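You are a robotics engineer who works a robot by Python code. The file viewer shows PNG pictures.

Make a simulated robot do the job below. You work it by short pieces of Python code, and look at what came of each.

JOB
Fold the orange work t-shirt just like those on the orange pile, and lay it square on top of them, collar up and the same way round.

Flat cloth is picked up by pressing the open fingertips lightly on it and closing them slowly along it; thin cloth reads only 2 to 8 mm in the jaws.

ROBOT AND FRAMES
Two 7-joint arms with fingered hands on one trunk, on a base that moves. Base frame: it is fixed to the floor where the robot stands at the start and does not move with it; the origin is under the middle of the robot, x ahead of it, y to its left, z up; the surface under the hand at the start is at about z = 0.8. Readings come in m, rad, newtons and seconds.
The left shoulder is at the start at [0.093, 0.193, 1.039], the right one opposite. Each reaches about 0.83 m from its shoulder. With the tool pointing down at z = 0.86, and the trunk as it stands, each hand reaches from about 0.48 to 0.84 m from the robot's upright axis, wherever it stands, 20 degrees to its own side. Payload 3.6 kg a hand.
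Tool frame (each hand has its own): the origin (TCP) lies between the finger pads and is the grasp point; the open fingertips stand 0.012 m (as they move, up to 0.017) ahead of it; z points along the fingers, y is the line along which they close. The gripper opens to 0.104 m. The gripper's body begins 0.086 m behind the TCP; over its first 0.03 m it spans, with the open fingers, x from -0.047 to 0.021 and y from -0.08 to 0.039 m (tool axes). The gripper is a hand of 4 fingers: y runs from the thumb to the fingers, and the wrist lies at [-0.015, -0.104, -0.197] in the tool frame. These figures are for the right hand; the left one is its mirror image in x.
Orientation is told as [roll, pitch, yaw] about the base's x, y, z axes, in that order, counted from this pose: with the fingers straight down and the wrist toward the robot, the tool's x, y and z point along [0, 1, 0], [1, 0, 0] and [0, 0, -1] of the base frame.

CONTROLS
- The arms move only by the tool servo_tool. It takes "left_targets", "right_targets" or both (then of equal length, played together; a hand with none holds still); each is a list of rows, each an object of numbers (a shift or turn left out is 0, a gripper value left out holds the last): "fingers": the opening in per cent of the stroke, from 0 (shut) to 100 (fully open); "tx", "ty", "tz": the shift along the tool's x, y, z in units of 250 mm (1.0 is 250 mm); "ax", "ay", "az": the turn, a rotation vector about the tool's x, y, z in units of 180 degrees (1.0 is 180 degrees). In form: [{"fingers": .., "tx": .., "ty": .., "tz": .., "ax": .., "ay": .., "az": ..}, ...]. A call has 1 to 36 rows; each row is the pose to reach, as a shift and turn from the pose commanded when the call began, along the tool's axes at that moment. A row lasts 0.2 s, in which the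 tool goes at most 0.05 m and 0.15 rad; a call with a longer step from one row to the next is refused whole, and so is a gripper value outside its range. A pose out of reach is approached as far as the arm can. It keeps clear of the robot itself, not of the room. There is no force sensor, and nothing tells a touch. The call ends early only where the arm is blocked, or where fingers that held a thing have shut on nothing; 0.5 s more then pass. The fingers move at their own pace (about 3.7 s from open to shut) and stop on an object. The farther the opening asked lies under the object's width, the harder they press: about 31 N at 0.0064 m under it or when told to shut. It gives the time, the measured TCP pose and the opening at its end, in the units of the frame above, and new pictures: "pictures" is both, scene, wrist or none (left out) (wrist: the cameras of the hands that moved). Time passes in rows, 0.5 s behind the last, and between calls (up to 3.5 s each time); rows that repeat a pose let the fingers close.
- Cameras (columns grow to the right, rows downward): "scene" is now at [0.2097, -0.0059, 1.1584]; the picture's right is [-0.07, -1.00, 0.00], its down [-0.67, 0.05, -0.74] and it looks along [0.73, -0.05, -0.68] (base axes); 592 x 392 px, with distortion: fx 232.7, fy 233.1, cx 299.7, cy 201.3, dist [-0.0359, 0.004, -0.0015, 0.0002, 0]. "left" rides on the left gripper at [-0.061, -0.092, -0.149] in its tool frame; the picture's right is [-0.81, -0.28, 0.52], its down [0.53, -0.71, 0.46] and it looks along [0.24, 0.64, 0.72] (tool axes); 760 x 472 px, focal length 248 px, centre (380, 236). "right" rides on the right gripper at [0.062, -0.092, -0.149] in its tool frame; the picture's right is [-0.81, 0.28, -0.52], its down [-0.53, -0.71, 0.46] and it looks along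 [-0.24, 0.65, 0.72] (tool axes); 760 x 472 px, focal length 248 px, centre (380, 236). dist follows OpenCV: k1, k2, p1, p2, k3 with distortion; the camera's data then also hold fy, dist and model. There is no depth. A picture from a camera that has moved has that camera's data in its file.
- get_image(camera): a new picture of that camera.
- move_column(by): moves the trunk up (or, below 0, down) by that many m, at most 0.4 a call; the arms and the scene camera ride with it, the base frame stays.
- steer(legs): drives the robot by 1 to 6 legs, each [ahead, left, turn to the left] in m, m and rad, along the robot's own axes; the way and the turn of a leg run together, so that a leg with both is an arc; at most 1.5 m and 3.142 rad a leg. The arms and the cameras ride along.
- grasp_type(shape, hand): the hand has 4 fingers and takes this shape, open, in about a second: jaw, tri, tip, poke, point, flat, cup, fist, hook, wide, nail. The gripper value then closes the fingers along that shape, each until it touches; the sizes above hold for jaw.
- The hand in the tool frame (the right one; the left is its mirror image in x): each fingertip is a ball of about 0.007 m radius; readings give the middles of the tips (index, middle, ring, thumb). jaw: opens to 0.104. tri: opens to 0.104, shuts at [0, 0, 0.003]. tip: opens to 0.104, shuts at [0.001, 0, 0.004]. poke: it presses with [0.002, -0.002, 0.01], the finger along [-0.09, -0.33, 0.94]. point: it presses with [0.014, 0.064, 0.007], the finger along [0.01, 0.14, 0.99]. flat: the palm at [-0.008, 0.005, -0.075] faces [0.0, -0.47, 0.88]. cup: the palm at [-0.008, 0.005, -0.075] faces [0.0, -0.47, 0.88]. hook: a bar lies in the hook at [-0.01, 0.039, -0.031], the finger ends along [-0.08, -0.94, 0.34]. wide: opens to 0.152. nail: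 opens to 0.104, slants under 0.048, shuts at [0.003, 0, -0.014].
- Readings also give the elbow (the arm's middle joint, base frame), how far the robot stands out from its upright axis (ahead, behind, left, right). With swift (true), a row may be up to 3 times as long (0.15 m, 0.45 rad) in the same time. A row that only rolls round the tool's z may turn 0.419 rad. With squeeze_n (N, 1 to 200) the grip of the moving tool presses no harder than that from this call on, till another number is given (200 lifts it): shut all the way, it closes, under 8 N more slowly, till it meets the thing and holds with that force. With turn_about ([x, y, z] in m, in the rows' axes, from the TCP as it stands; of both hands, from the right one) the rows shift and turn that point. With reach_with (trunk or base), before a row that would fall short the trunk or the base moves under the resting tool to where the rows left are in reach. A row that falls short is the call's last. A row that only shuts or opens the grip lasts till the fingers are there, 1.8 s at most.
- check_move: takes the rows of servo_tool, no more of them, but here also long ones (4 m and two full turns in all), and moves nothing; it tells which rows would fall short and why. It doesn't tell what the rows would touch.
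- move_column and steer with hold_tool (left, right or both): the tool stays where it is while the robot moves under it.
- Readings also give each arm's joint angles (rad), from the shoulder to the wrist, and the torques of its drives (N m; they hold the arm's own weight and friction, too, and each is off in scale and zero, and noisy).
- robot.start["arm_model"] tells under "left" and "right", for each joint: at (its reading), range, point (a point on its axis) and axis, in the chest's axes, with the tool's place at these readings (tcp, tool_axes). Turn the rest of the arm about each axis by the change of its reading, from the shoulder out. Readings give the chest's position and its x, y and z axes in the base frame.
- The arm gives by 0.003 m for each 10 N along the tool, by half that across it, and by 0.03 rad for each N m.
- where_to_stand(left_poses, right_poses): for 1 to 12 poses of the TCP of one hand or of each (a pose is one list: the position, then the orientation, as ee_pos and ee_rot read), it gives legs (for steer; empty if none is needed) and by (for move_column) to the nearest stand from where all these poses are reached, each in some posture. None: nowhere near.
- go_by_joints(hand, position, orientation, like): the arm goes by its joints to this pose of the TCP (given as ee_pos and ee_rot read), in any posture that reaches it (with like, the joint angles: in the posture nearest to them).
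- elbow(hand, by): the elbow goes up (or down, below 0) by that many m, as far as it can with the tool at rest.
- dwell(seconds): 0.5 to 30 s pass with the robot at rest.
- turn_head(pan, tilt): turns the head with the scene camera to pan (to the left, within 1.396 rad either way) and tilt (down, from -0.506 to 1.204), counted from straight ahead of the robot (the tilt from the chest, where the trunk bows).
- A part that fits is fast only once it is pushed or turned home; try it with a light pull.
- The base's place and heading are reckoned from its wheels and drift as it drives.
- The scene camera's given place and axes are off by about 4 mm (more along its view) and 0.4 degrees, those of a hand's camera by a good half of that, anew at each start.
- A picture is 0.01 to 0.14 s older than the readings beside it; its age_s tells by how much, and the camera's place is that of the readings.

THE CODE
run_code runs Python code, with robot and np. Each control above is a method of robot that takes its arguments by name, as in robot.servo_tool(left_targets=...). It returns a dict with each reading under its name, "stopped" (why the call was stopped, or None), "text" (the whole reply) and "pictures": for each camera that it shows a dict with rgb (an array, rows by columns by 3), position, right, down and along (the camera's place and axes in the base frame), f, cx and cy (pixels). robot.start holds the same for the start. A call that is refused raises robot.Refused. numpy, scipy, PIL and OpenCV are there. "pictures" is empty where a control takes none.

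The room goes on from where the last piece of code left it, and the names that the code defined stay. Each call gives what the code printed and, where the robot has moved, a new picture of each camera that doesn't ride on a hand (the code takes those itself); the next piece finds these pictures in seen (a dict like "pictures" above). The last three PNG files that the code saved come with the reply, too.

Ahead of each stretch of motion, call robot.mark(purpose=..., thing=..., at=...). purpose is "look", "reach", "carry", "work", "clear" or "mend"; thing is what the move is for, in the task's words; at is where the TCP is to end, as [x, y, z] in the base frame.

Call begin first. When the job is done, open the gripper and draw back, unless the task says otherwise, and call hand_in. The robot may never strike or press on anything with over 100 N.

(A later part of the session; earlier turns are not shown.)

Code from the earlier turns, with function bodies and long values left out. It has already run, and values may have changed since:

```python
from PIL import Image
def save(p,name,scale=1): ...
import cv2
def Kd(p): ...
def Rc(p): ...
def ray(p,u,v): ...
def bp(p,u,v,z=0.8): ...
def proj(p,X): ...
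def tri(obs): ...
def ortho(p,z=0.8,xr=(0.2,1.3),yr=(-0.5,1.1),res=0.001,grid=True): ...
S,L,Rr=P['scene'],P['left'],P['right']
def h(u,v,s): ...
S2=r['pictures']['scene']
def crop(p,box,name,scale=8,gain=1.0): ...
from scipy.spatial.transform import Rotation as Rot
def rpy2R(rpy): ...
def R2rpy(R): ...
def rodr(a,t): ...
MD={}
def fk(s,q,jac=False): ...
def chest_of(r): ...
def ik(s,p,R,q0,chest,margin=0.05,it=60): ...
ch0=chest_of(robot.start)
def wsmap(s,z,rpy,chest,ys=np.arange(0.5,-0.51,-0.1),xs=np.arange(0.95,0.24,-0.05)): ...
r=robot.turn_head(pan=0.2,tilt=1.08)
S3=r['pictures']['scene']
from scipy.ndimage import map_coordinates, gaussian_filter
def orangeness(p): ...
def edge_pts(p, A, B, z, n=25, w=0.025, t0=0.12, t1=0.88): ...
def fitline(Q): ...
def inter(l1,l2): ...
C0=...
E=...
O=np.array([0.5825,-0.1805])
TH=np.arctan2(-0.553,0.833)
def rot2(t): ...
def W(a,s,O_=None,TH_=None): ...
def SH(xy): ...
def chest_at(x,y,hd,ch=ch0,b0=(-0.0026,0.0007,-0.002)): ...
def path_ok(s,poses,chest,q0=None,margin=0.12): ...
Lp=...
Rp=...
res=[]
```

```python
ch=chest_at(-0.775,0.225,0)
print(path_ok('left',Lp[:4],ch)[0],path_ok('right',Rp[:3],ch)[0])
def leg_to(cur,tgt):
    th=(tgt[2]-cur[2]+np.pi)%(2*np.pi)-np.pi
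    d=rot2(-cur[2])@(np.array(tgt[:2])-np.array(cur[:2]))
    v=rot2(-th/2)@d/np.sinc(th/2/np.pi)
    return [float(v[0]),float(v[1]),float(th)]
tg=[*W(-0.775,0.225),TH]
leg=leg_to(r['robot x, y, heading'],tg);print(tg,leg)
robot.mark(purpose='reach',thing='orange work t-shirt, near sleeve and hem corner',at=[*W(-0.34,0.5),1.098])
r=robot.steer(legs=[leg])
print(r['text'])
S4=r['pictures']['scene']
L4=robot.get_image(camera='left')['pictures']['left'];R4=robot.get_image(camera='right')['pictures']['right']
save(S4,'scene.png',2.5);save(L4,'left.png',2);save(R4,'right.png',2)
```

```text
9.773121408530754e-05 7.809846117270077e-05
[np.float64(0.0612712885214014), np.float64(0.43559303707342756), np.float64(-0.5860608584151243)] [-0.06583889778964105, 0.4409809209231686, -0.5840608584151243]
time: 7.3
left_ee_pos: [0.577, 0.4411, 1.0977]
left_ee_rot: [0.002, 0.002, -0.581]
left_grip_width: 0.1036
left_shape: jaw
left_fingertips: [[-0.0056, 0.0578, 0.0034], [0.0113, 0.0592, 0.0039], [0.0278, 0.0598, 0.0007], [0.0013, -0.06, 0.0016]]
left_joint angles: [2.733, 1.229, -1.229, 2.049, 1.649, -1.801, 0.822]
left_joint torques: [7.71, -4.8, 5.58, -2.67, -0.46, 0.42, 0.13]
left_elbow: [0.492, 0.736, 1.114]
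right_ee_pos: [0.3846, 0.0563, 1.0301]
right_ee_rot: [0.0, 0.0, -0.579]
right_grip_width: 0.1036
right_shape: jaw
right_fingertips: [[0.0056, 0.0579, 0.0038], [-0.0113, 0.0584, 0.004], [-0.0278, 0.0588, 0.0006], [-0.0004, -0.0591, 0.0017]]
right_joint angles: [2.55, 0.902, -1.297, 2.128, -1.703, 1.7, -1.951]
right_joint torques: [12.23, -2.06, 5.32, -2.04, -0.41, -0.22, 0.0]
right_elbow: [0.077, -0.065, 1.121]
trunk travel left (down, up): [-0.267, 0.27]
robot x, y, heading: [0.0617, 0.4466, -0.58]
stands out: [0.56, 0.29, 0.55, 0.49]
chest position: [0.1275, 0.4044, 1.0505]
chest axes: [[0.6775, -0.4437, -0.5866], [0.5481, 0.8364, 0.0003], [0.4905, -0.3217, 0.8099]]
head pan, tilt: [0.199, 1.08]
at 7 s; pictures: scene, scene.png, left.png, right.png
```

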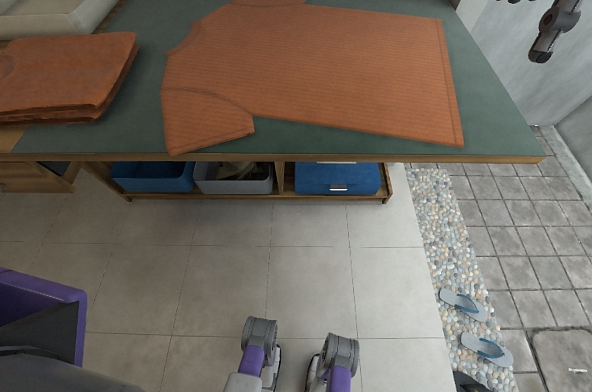

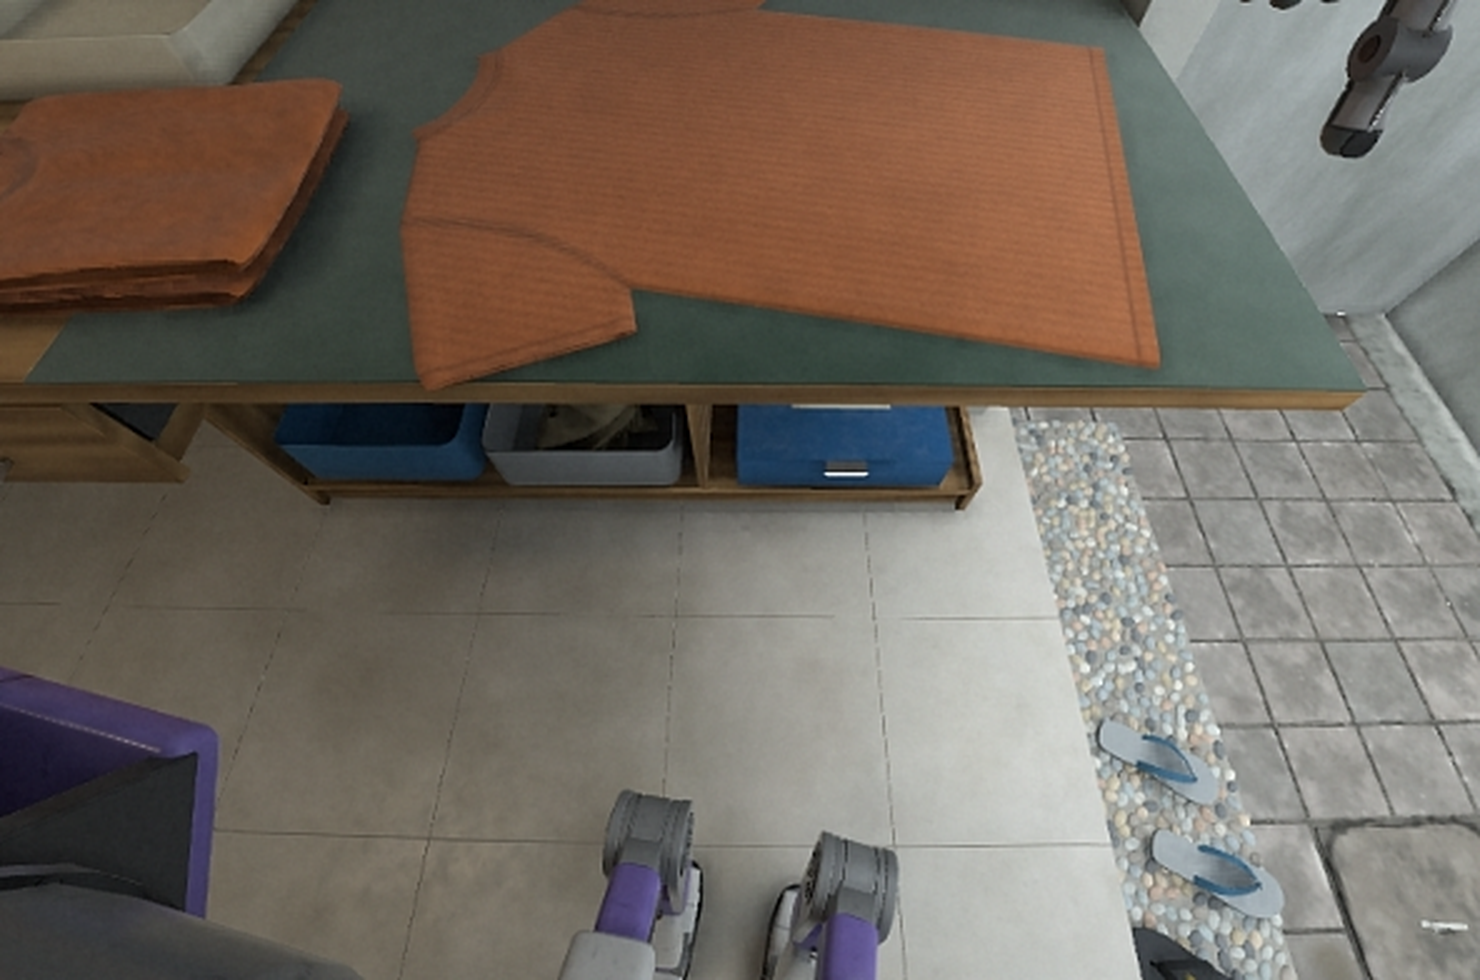

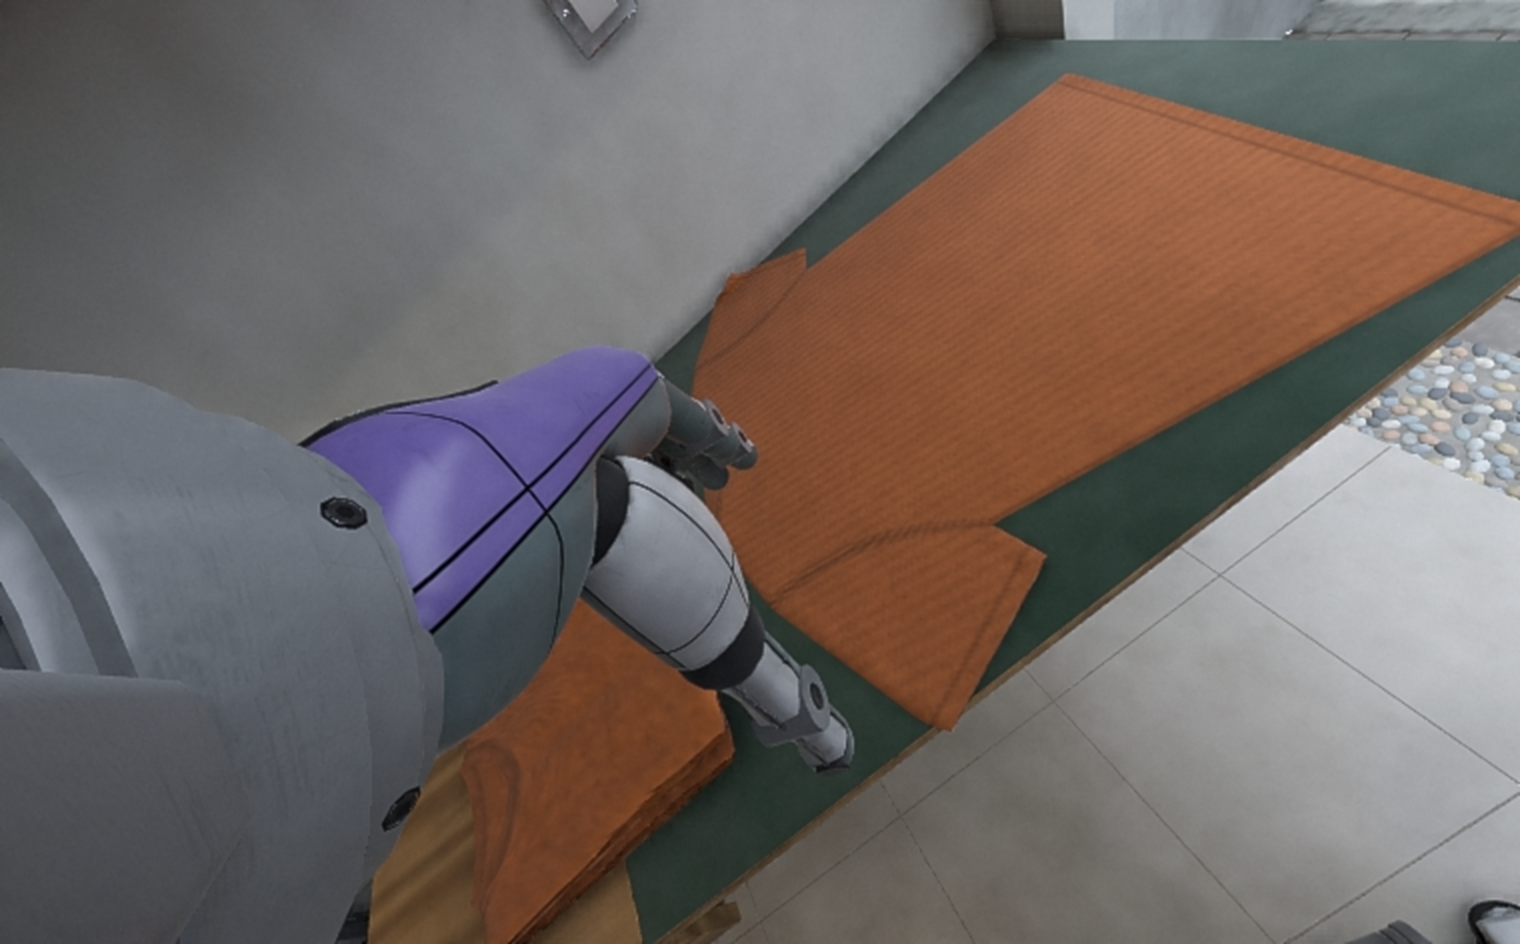

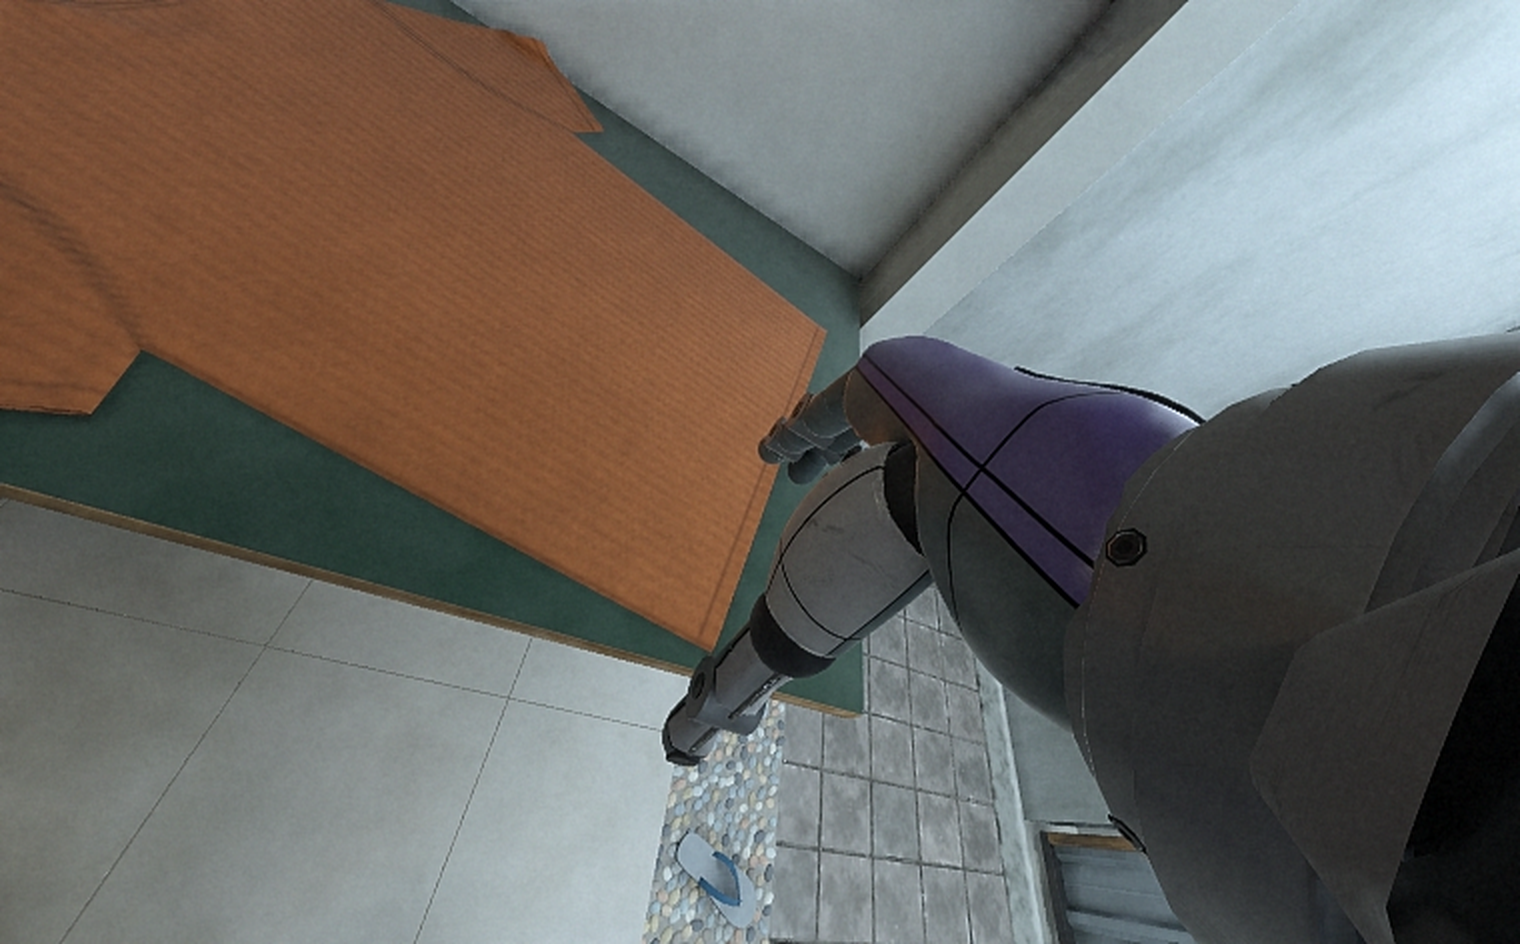

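```python
def corners(p,z,C=C0):
    ls={}
    for a,b in E:
        uv=edge_pts(p,C[a],C[b],z)
        if len(uv)>=6: ls[(a,b)]=fitline(np.array([bp(p,u,v,z)[:2] for u,v in uv]))
    out={}
    for (e1,l1) in ls.items():
        for (e2,l2) in ls.items():
            if e1[1]==e2[0] and abs(l1[1][0]*l2[1][1]-l1[1][1]*l2[1][0])>0.4: out[e1[1]]=inter(l1,l2)
    return out
for z in (0.80,0.806):
  for nm,p in [('S4',S4),('L4',L4),('R4',R4)]:
    print(z,nm,{k:np.round(v,3).tolist() for k,v in corners(p,z).items()})
crop(L4,(180,280,400,472),'c1.png',6,1.5)
crop(S4,(0,10,170,140),'c2.png',8,1.5)
a=ortho(L4,z=0.83,xr=(0.6,1.2),yr=(0.4,1.0),res=0.001);b=ortho(S4,z=0.83,xr=(0.6,1.2),yr=(0.4,1.0),res=0.001);c=ortho(S2,z=0.83,xr=(0.6,1.2),yr=(0.4,1.0),res=0.001)
Image.fromarray(np.clip(np.hstack([a,b,c])*1.4,0,255).astype(np.uint8)).save('o_s.png')
```

```text
0.8 S4 {'fh': [0.798, -0.32], 'fa': [1.032, 0.025], 'nt': [0.561, 0.479], 'nl': [0.568, 0.312], 'na': [0.617, 0.304], 'nh': [0.385, -0.044]}
0.8 L4 {'fh': [0.795, -0.313], 'fa': [1.024, 0.032], 'fl': [1.06, -0.015], 'ft': [1.197, 0.063], 'nt': [0.565, 0.481], 'nl': [0.56, 0.313], 'na': [0.611, 0.306], 'nh': [0.381, -0.043]}
0.8 R4 {'fh': [0.797, -0.312], 'fa': [1.023, 0.032], 'fl': [1.059, -0.014], 'ft': [1.2, 0.064], 'na': [0.613, 0.305], 'nh': [0.384, -0.042]}
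0.806 S4 {'fh': [0.791, -0.31], 'nt': [0.564, 0.477], 'nl': [0.559, 0.313], 'na': [0.61, 0.305], 'nh': [0.382, -0.037]}
0.806 L4 {'fh': [0.791, -0.303], 'fa': [1.015, 0.036], 'fl': [1.053, -0.008], 'ft': [1.19, 0.067], 'nt': [0.564, 0.48], 'nl': [0.559, 0.315], 'na': [0.609, 0.308], 'nh': [0.382, -0.037]}
0.806 R4 {'fh': [0.79, -0.305], 'fa': [1.012, 0.032], 'fl': [1.048, -0.011], 'ft': [1.195, 0.07], 'na': [0.609, 0.303], 'nh': [0.383, -0.039]}
at 7 s; pictures: c1.png, c2.png, o_s.png
```

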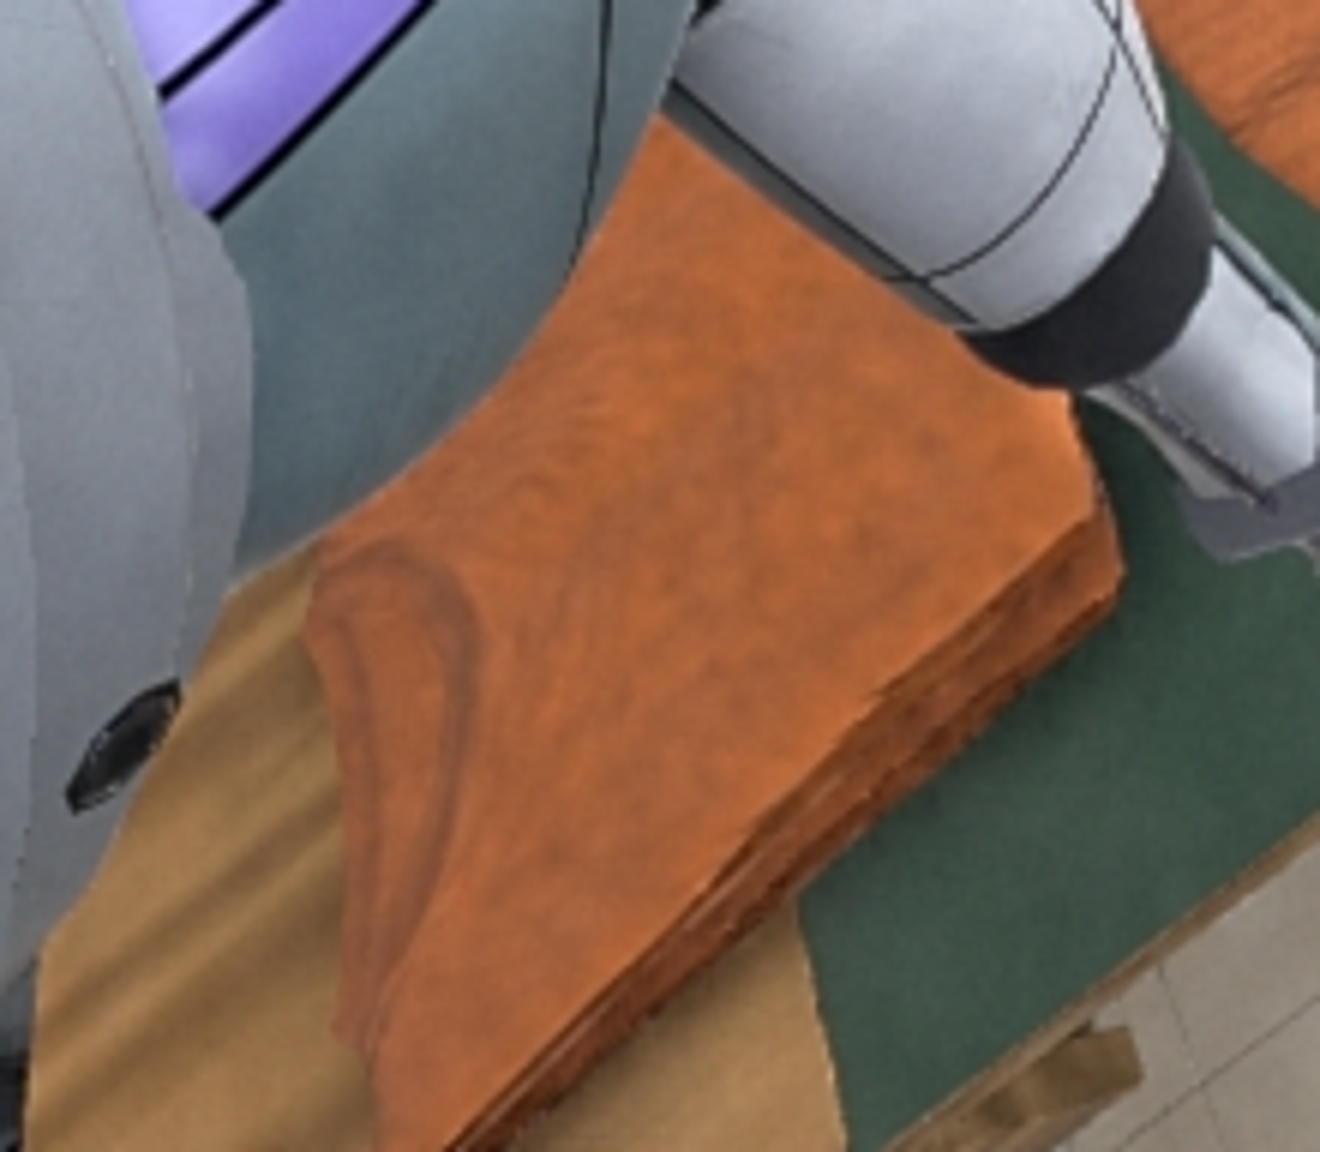

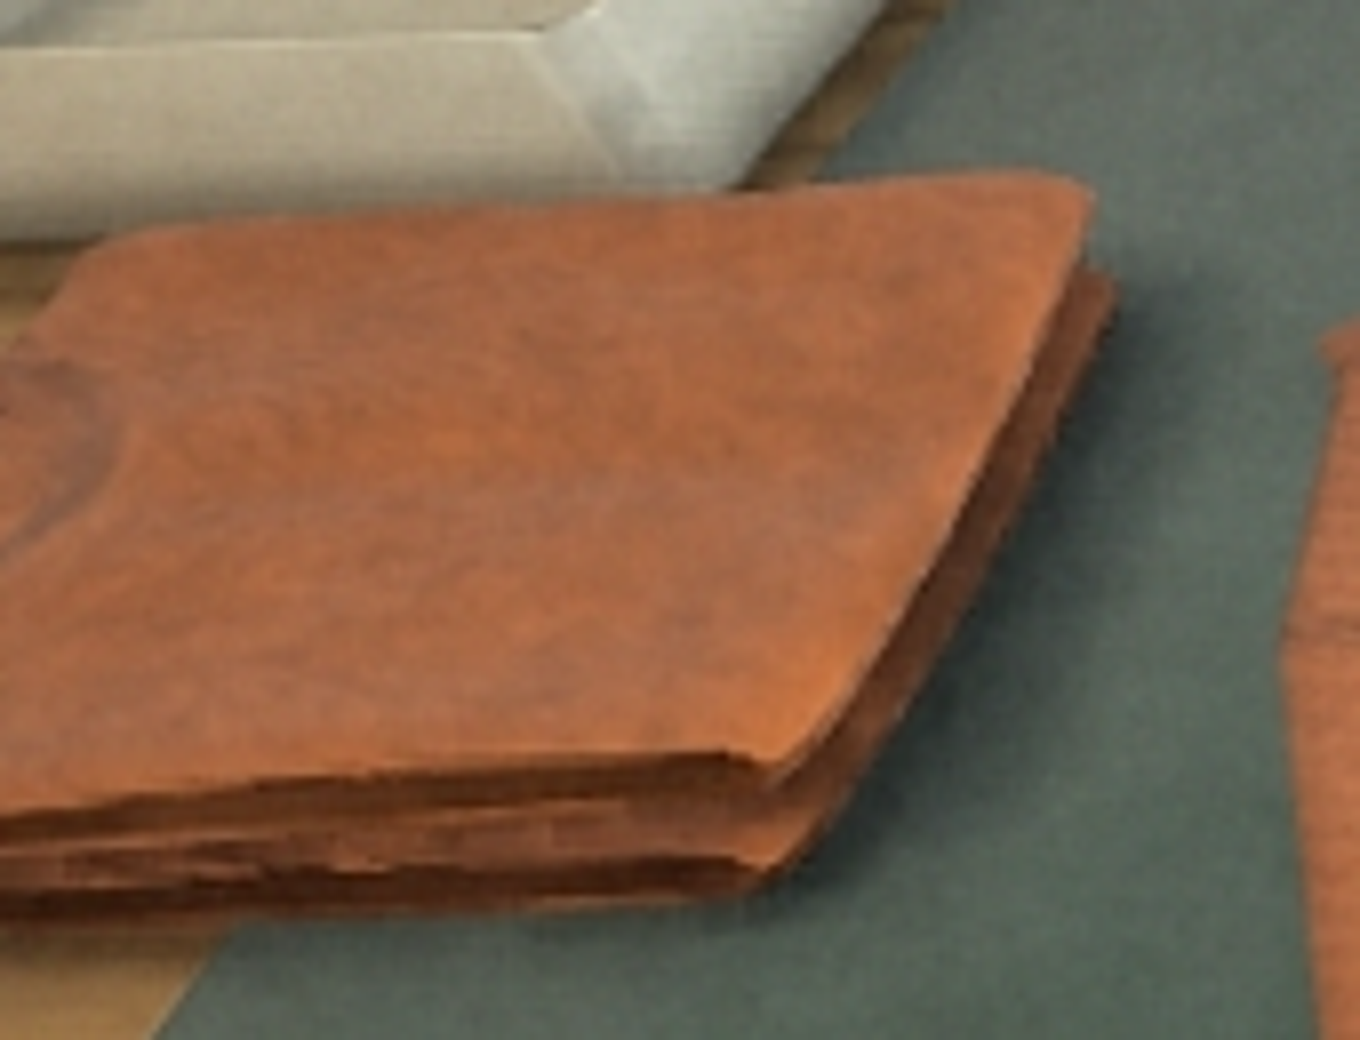

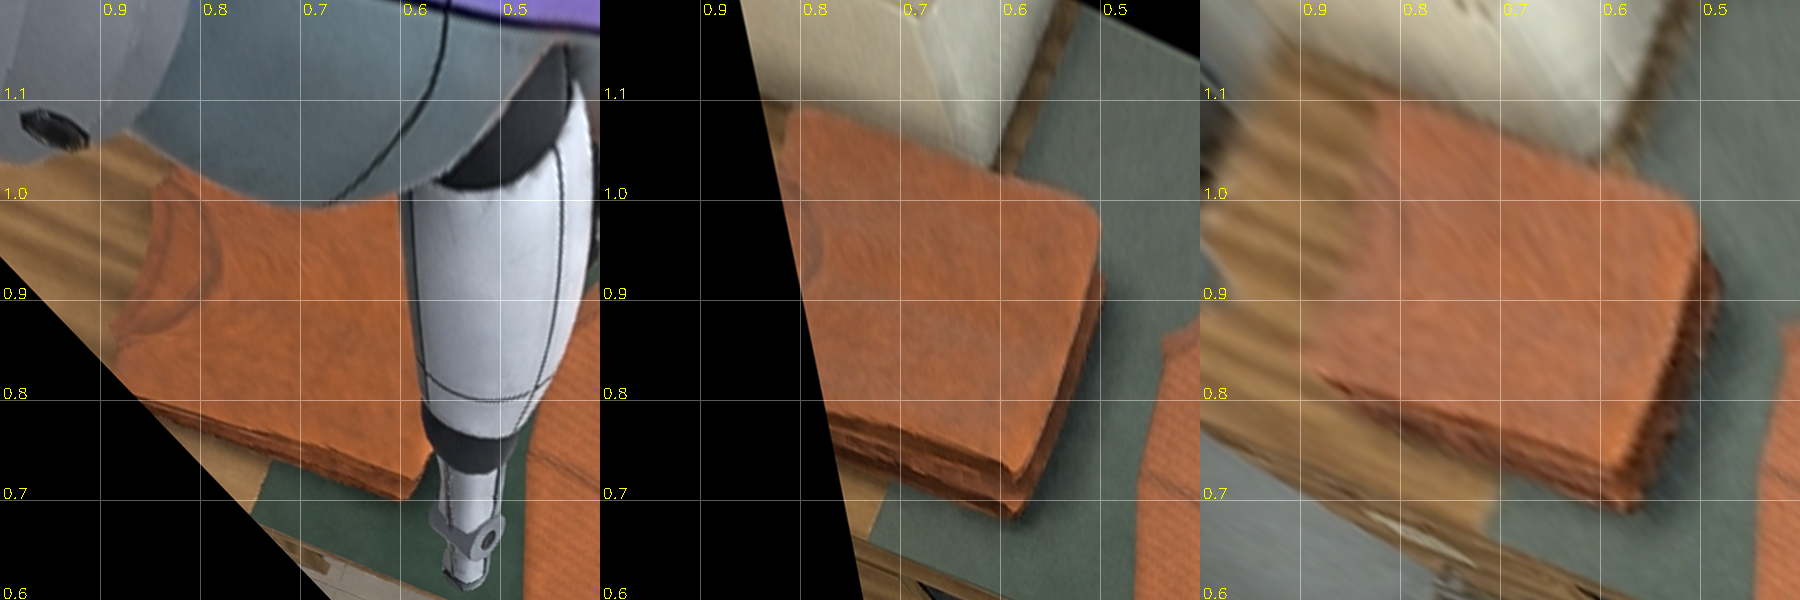

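```python
O=np.array([0.5878,-0.174]);TH=-0.582
cmd={};grip={'left':100.,'right':100.}
def sync(r,sides=('left','right')):
    for s in sides: cmd[s]=(np.array(r[s+'_ee_pos'],float),rpy2R(r[s+'_ee_rot']))
sync(r)
def rows_for(s,poses):
    p0,Rc0=cmd[s];rows=[]
    for p,R,g in poses:
        t=Rc0.T@(np.array(p)-p0)/0.25;a=Rot.from_matrix(Rc0.T@R).as_rotvec()/np.pi
        d=dict(tx=float(t[0]),ty=float(t[1]),tz=float(t[2]),ax=float(a[0]),ay=float(a[1]),az=float(a[2]))
        if g is not None: d['fingers']=float(g)
        rows.append(d)
    return rows
def args_for(left,right):
    kw={}
    if left is not None: kw['left_targets']=rows_for('left',left)
    if right is not None: kw['right_targets']=rows_for('right',right)
    return kw
def check(left=None,right=None):
    r_=robot.check_move(**args_for(left,right));print(r_['text']);return r_
LOG=[]
def go(left=None,right=None,pictures=None,**kw):
    global r
    k=args_for(left,right);k.update(kw)
    if pictures: k['pictures']=pictures
    r=robot.servo_tool(**k);LOG.append({a:b for a,b in r.items() if a!='pictures'})
    if r['stopped']: print('STOPPED',r['stopped']);print(r['text']);sync(r)
    for s,ps in (('left',left),('right',right)):
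        if ps is None: continue
        if not r['stopped']: cmd[s]=(np.array(ps[-1][0],float),ps[-1][1])
        print(s,'pos',r[s+'_ee_pos'],'err',np.round(np.array(r[s+'_ee_pos'])-ps[-1][0],4),'rot',r[s+'_ee_rot'],'w',r[s+'_grip_width'],'tq',r[s+'_joint torques'])
    return r
def slerp(Ra,Rb,t): return Ra@Rot.from_rotvec(t*Rot.from_matrix(Ra.T@Rb).as_rotvec()).as_matrix()
def ease(t): return 0.5*t+0.5*(3*t*t-2*t**3)
def line(s,p,R,n,g=None,start=None):
    p0,Ra=cmd[s] if start is None else start[:2]
    return [(p0+(np.array(p)-p0)*ease((i+1)/n),slerp(Ra,R,ease((i+1)/n)),g) for i in range(n)]
def P3(a,s,z): return np.r_[W(a,s),z]
def RT(roll=0,pitch=0,yaw=0): return rpy2R([roll,pitch,TH+yaw])
# table edge in this frame
e1=bp(S4,*h(30,381,2.5),0.8);e2=bp(S4,*h(1363,390,2.5),0.8);print(SH(e1),SH(e2))
e1=bp(L4,*h(648,943,2),0.8);e2=bp(L4,*h(1519,272,2),0.8);print(SH(e1),SH(e2))
print('nt',SH((0.564,0.4805)),'nl',SH((0.5595,0.314)),'nh',SH((0.3825,-0.04)))
gl=P3(-0.326,0.522,0.865);gr=P3(-0.213,0.035,0.865)
Lq=line('left',gl,RT(),8,40);Rq=line('right',gr,RT(),8,40)
check(Lq,Rq)
robot.mark(purpose='reach',thing='orange work t-shirt, near sleeve and hem corner',at=list(P3(-0.326,0.522,0.82)))
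go(Lq,Rq,'both')
print(r['text'])
def keep(r):
    global Sc,Lc,Rc_p
    pp=r['pictures']
    Sc=pp['scene'] if 'scene' in pp else robot.get_image(camera='scene')['pictures']['scene']
    Lc=pp['left'] if 'left' in pp else robot.get_image(camera='left')['pictures']['left']
    Rc_p=pp['right'] if 'right' in pp else robot.get_image(camera='right')['pictures']['right']
    save(Sc,'scene.png',2.5);save(Lc,'left.png',2);save(Rc_p,'right.png',2)
    return Sc,Lc,Rc_p
S5,L5,R5=keep(r)
```

```text
[-0.4223  0.8468] [-0.228  -0.1552]
[-0.4273  0.8475] [-0.2675  0.0428]
nt [-0.3797  0.5337] nl [-0.2919  0.3921] nh [-0.2452 -0.0009]
every row is in reach
left fingertips at the last pose, as now bent (base frame): [[0.648, 0.404, 0.862], [0.658, 0.418, 0.861], [0.668, 0.432, 0.865], [0.553, 0.474, 0.863]]
right fingertips at the last pose, as now bent (base frame): [[0.481, -0.054, 0.862], [0.473, -0.069, 0.861], [0.463, -0.083, 0.865], [0.38, 0.005, 0.863]]
left pos [0.6022, 0.4418, 0.8652] err [-0.0002  0.0005  0.0002] rot [0.002, 0.002, -0.581] w 0.0422 tq [6.59, -0.29, 6.7, -0.3, -0.54, 0.44, 0.12]
right pos [0.4293, -0.0275, 0.865] err [0.0002 0.0002 0.    ] rot [0.0, 0.0, -0.579] w 0.0418 tq [13.77, -0.27, 6.44, 0.07, -0.41, -0.26, 0.01]
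time: 9.3
left_ee_pos: [0.6022, 0.4418, 0.8652]
left_ee_rot: [0.002, 0.002, -0.581]
left_grip_width: 0.0422
left_shape: jaw
left_fingertips: [[-0.006, 0.0271, 0.0035], [0.0106, 0.0286, 0.0047], [0.0273, 0.0292, 0.0001], [0.0, -0.0283, 0.0027]]
left_joint angles: [2.197, 1.518, -1.473, 2.368, 1.138, -1.222, 0.923]
left_joint torques: [6.59, -0.29, 6.7, -0.3, -0.54, 0.44, 0.12]
left_elbow: [0.455, 0.792, 1.041]
right_ee_pos: [0.4293, -0.0275, 0.865]
right_ee_rot: [0.0, 0.0, -0.579]
right_grip_width: 0.0418
right_shape: jaw
right_fingertips: [[0.0057, 0.0271, 0.0045], [-0.0114, 0.0276, 0.0041], [-0.0269, 0.0288, -0.0004], [-0.0003, -0.0289, 0.0032]]
right_joint angles: [2.199, 1.002, -1.492, 2.016, -2.094, 1.307, -2.072]
right_joint torques: [13.77, -0.27, 6.44, 0.07, -0.41, -0.26, 0.01]
right_elbow: [0.061, -0.078, 1.041]
left joints allow a turn about the tool's z of: [3.84, -2.094]
right joints allow a turn about the tool's z of: [5.411, -0.524]
trunk travel left (down, up): [-0.267, 0.27]
robot x, y, heading: [0.0618, 0.4468, -0.58]
stands out: [0.63, 0.29, 0.57, 0.51]
chest position: [0.1276, 0.4048, 1.0502]
chest axes: [[0.6773, -0.4438, -0.5867], [0.5481, 0.8364, 0.0], [0.4907, -0.3216, 0.8098]]
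head pan, tilt: [0.199, 1.08]
at 9 s; pictures: scene, scene.png, left.png, right.png
```

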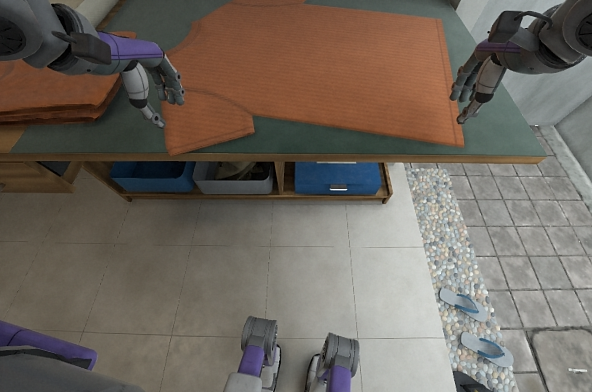

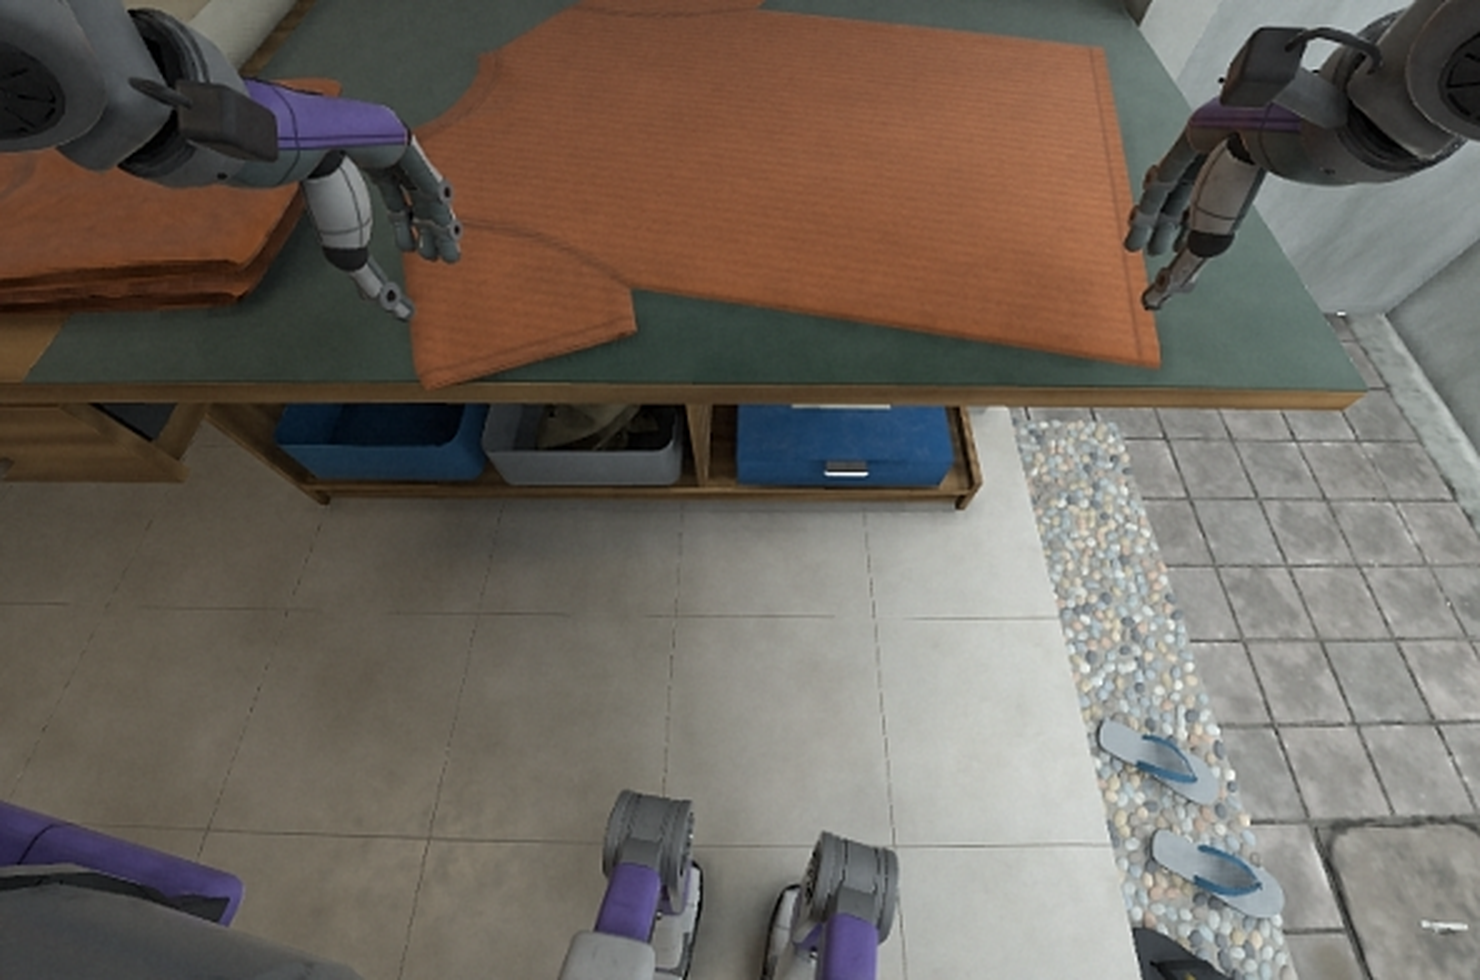

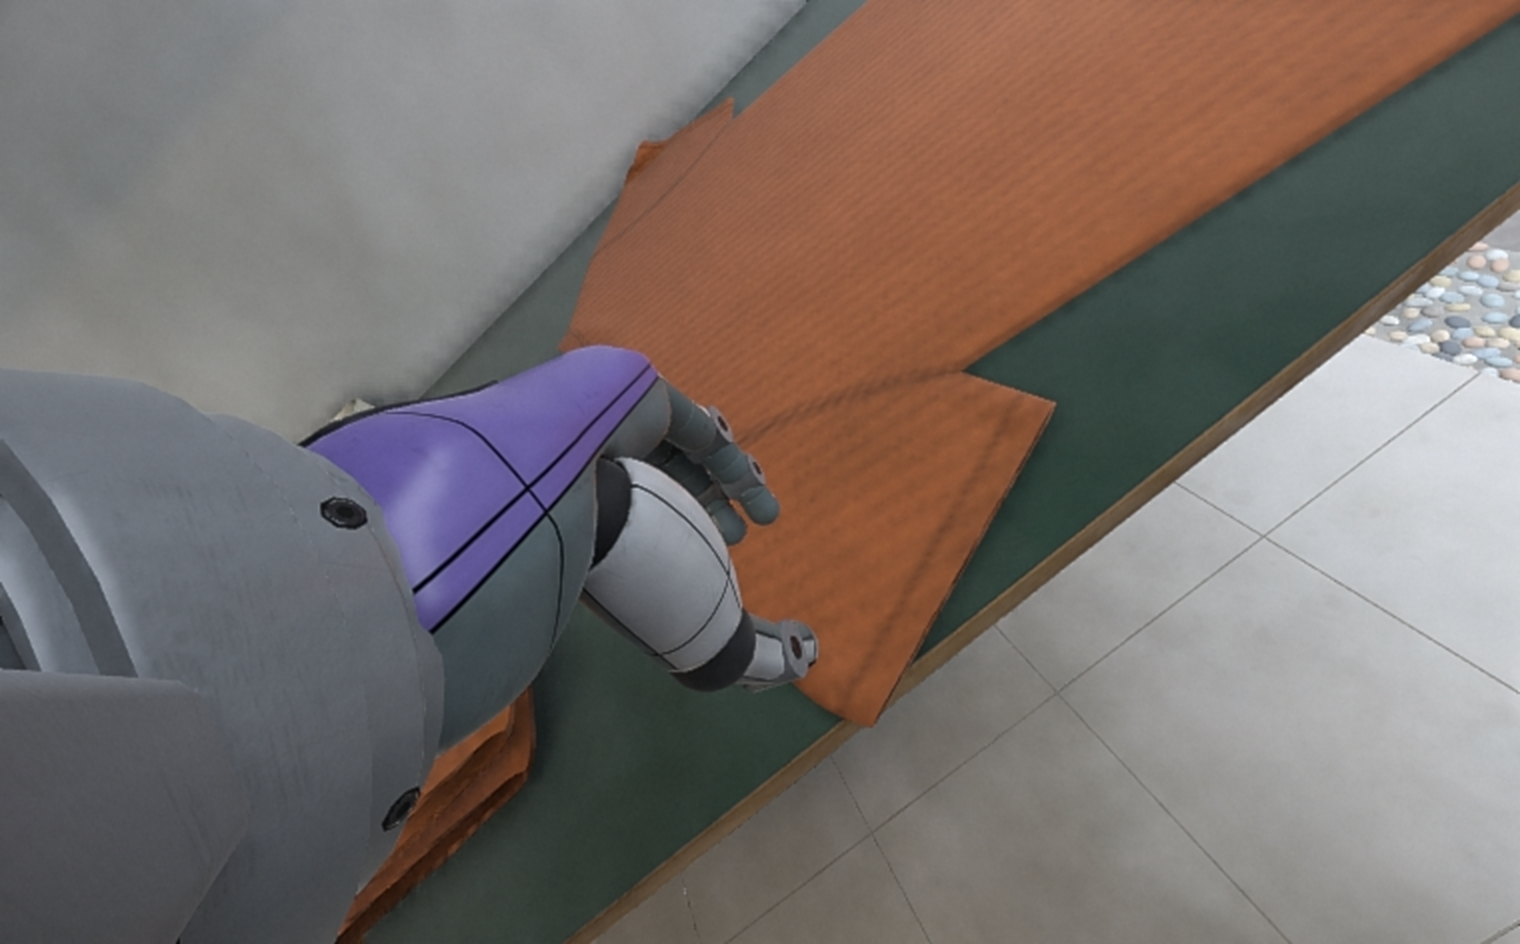

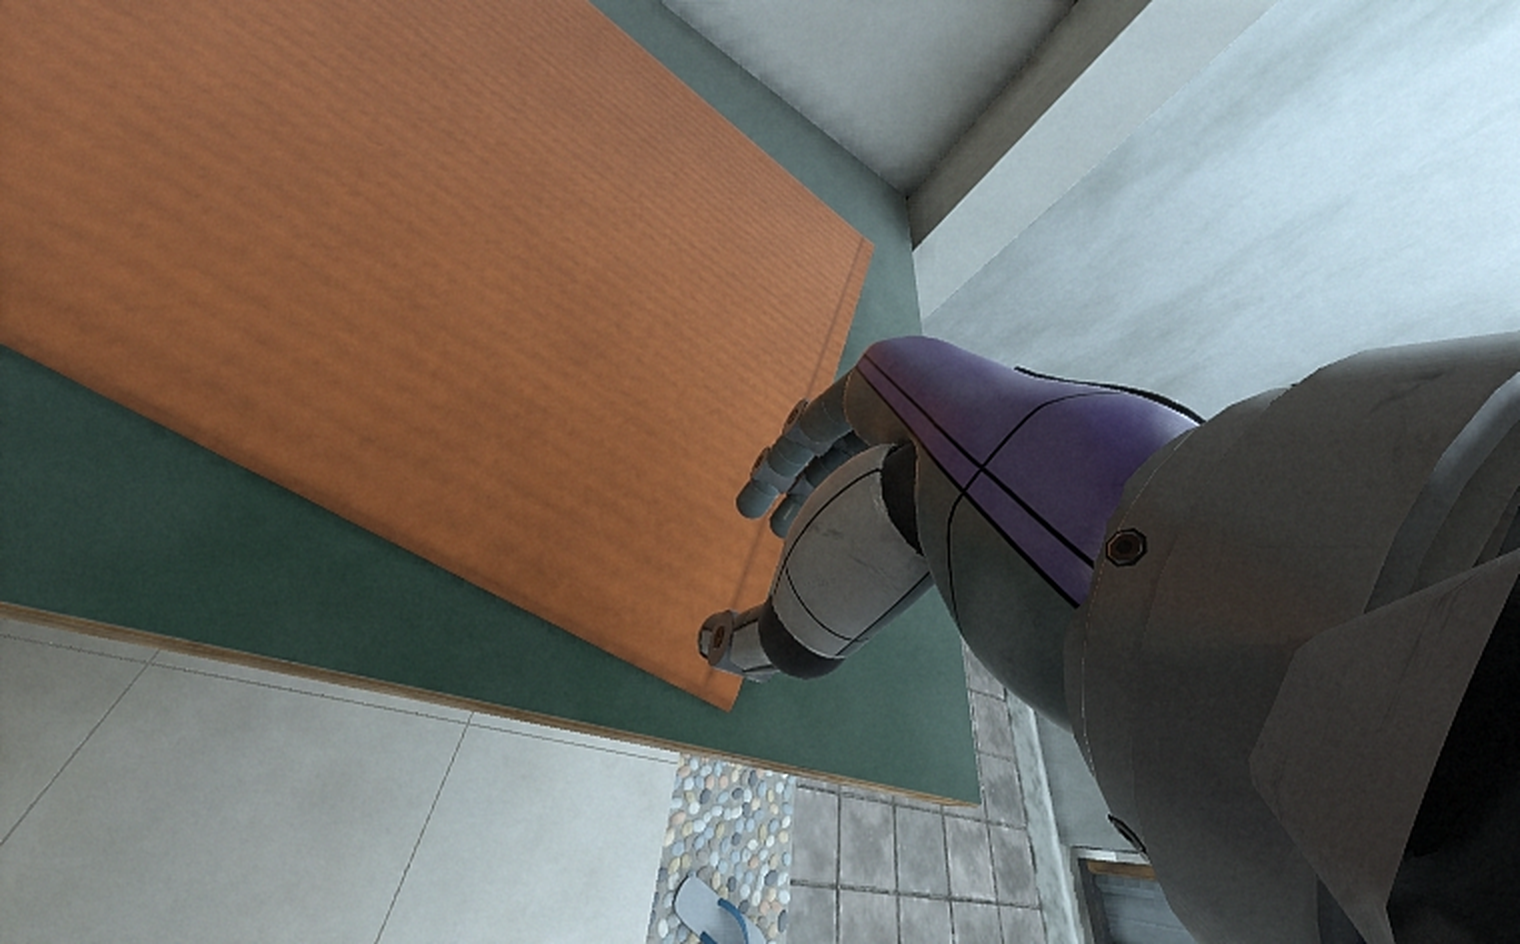

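```python
def orthoS(p,z=0.803,ar=(-0.45,0.45),sr=(-0.1,0.8),res=0.001,gain=1.3,step=0.05):
    As=np.arange(ar[1],ar[0],-res);Ss=np.arange(sr[1],sr[0],-res)
    A,S_=np.meshgrid(As,Ss,indexing='ij')
    XY=O+np.stack([A.ravel(),S_.ravel()],1)@rot2(TH).T
    uv=proj(p,np.c_[XY,np.full(len(XY),z)]).astype(np.float32)
    im=cv2.remap(np.asarray(p['rgb']).astype(np.uint8),uv[:,0].reshape(A.shape),uv[:,1].reshape(A.shape),cv2.INTER_CUBIC)
    im=np.ascontiguousarray(np.clip(im*gain,0,255).astype(np.uint8));ov=im.copy()
    for a in np.arange(np.ceil(ar[0]/step)*step,ar[1],step):
        r_=int(round((ar[1]-a)/res));cv2.line(ov,(0,r_),(im.shape[1],r_),(255,255,255),1)
        for I in(im,ov):cv2.putText(I,'%.2f'%a,(2,r_-2),0,0.4,(255,255,0),1)
    for s in np.arange(np.ceil(sr[0]/step)*step,sr[1],step):
        c=int(round((sr[1]-s)/res));cv2.line(ov,(c,0),(c,im.shape[0]),(255,255,255),1)
        for I in(im,ov):cv2.putText(I,'%.2f'%s,(c+2,12),0,0.4,(255,255,0),1)
    return cv2.addWeighted(im,0.8,ov,0.2,0)
C1=dict(C0);C1.update(nh=(0.3825,-0.040),fh=(0.793,-0.308),na=(0.6105,0.3055),fa=(1.0185,0.033),nl=(0.5595,0.314),nt=(0.564,0.4805),ns=(0.765,0.47))
for z in (0.798,0.803,0.808):
  for nm,p in [('L4',L4),('L5',L5),('R4',R4),('R5',R5)]:
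    print(z,nm,{k:np.round(SH(v),4).tolist() for k,v in corners(p,z,C1).items() if k in('nh','fh','na','nl','nt')})
Image.fromarray(np.hstack([orthoS(L5,ar=(-0.42,-0.15),sr=(0.35,0.65),res=0.0004),orthoS(R5,ar=(-0.32,-0.05),sr=(-0.05,0.25),res=0.0004)])).save('o_s.png')
crop(L5,(380,160,560,380),'c1.png',5,1.3)
```

```text
0.798 L4 {'fh': [0.2532, -0.0043], 'nt': [-0.3788, 0.5348], 'nl': [-0.2903, 0.3914], 'na': [-0.2436, 0.4134], 'nh': [-0.2435, -0.0063]}
0.798 L5 {'nt': [-0.3788, 0.5351], 'nl': [-0.2899, 0.3913], 'na': [-0.2436, 0.4136]}
0.798 R4 {'fh': [0.2543, 0.0011], 'na': [-0.2418, 0.4156], 'nh': [-0.2419, -0.0032]}
0.798 R5 {'fh': [0.2565, -0.0033], 'nh': [-0.2414, 0.005]}
0.803 L4 {'fh': [0.2458, 0.0007], 'nt': [-0.3795, 0.534], 'nl': [-0.2919, 0.392], 'na': [-0.2457, 0.4137], 'nh': [-0.2456, -0.0014]}
0.803 L5 {'nt': [-0.3826, 0.5383], 'nl': [-0.2927, 0.3929], 'na': [-0.2478, 0.4146]}
0.803 R4 {'fh': [0.2461, 0.0022], 'na': [-0.2437, 0.4122], 'nh': [-0.2438, -0.0014]}
0.803 R5 {'fh': [0.2444, -0.0007], 'nh': [-0.2429, 0.0046]}
0.808 L4 {'fh': [0.2381, 0.0056], 'nt': [-0.3802, 0.533], 'nl': [-0.2935, 0.3925], 'na': [-0.2479, 0.4143], 'nh': [-0.2478, 0.0036]}
0.808 L5 {'nt': [-0.3804, 0.5316], 'nl': [-0.2957, 0.3945], 'na': [-0.2517, 0.4159]}
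0.808 R4 {'fh': [0.2378, 0.0031], 'na': [-0.2456, 0.4085], 'nh': [-0.2457, 0.0007]}
0.808 R5 {'fh': [0.2323, 0.0021], 'nh': [-0.2444, 0.0034]}
at 9 s; pictures: o_s.png, c1.png
```

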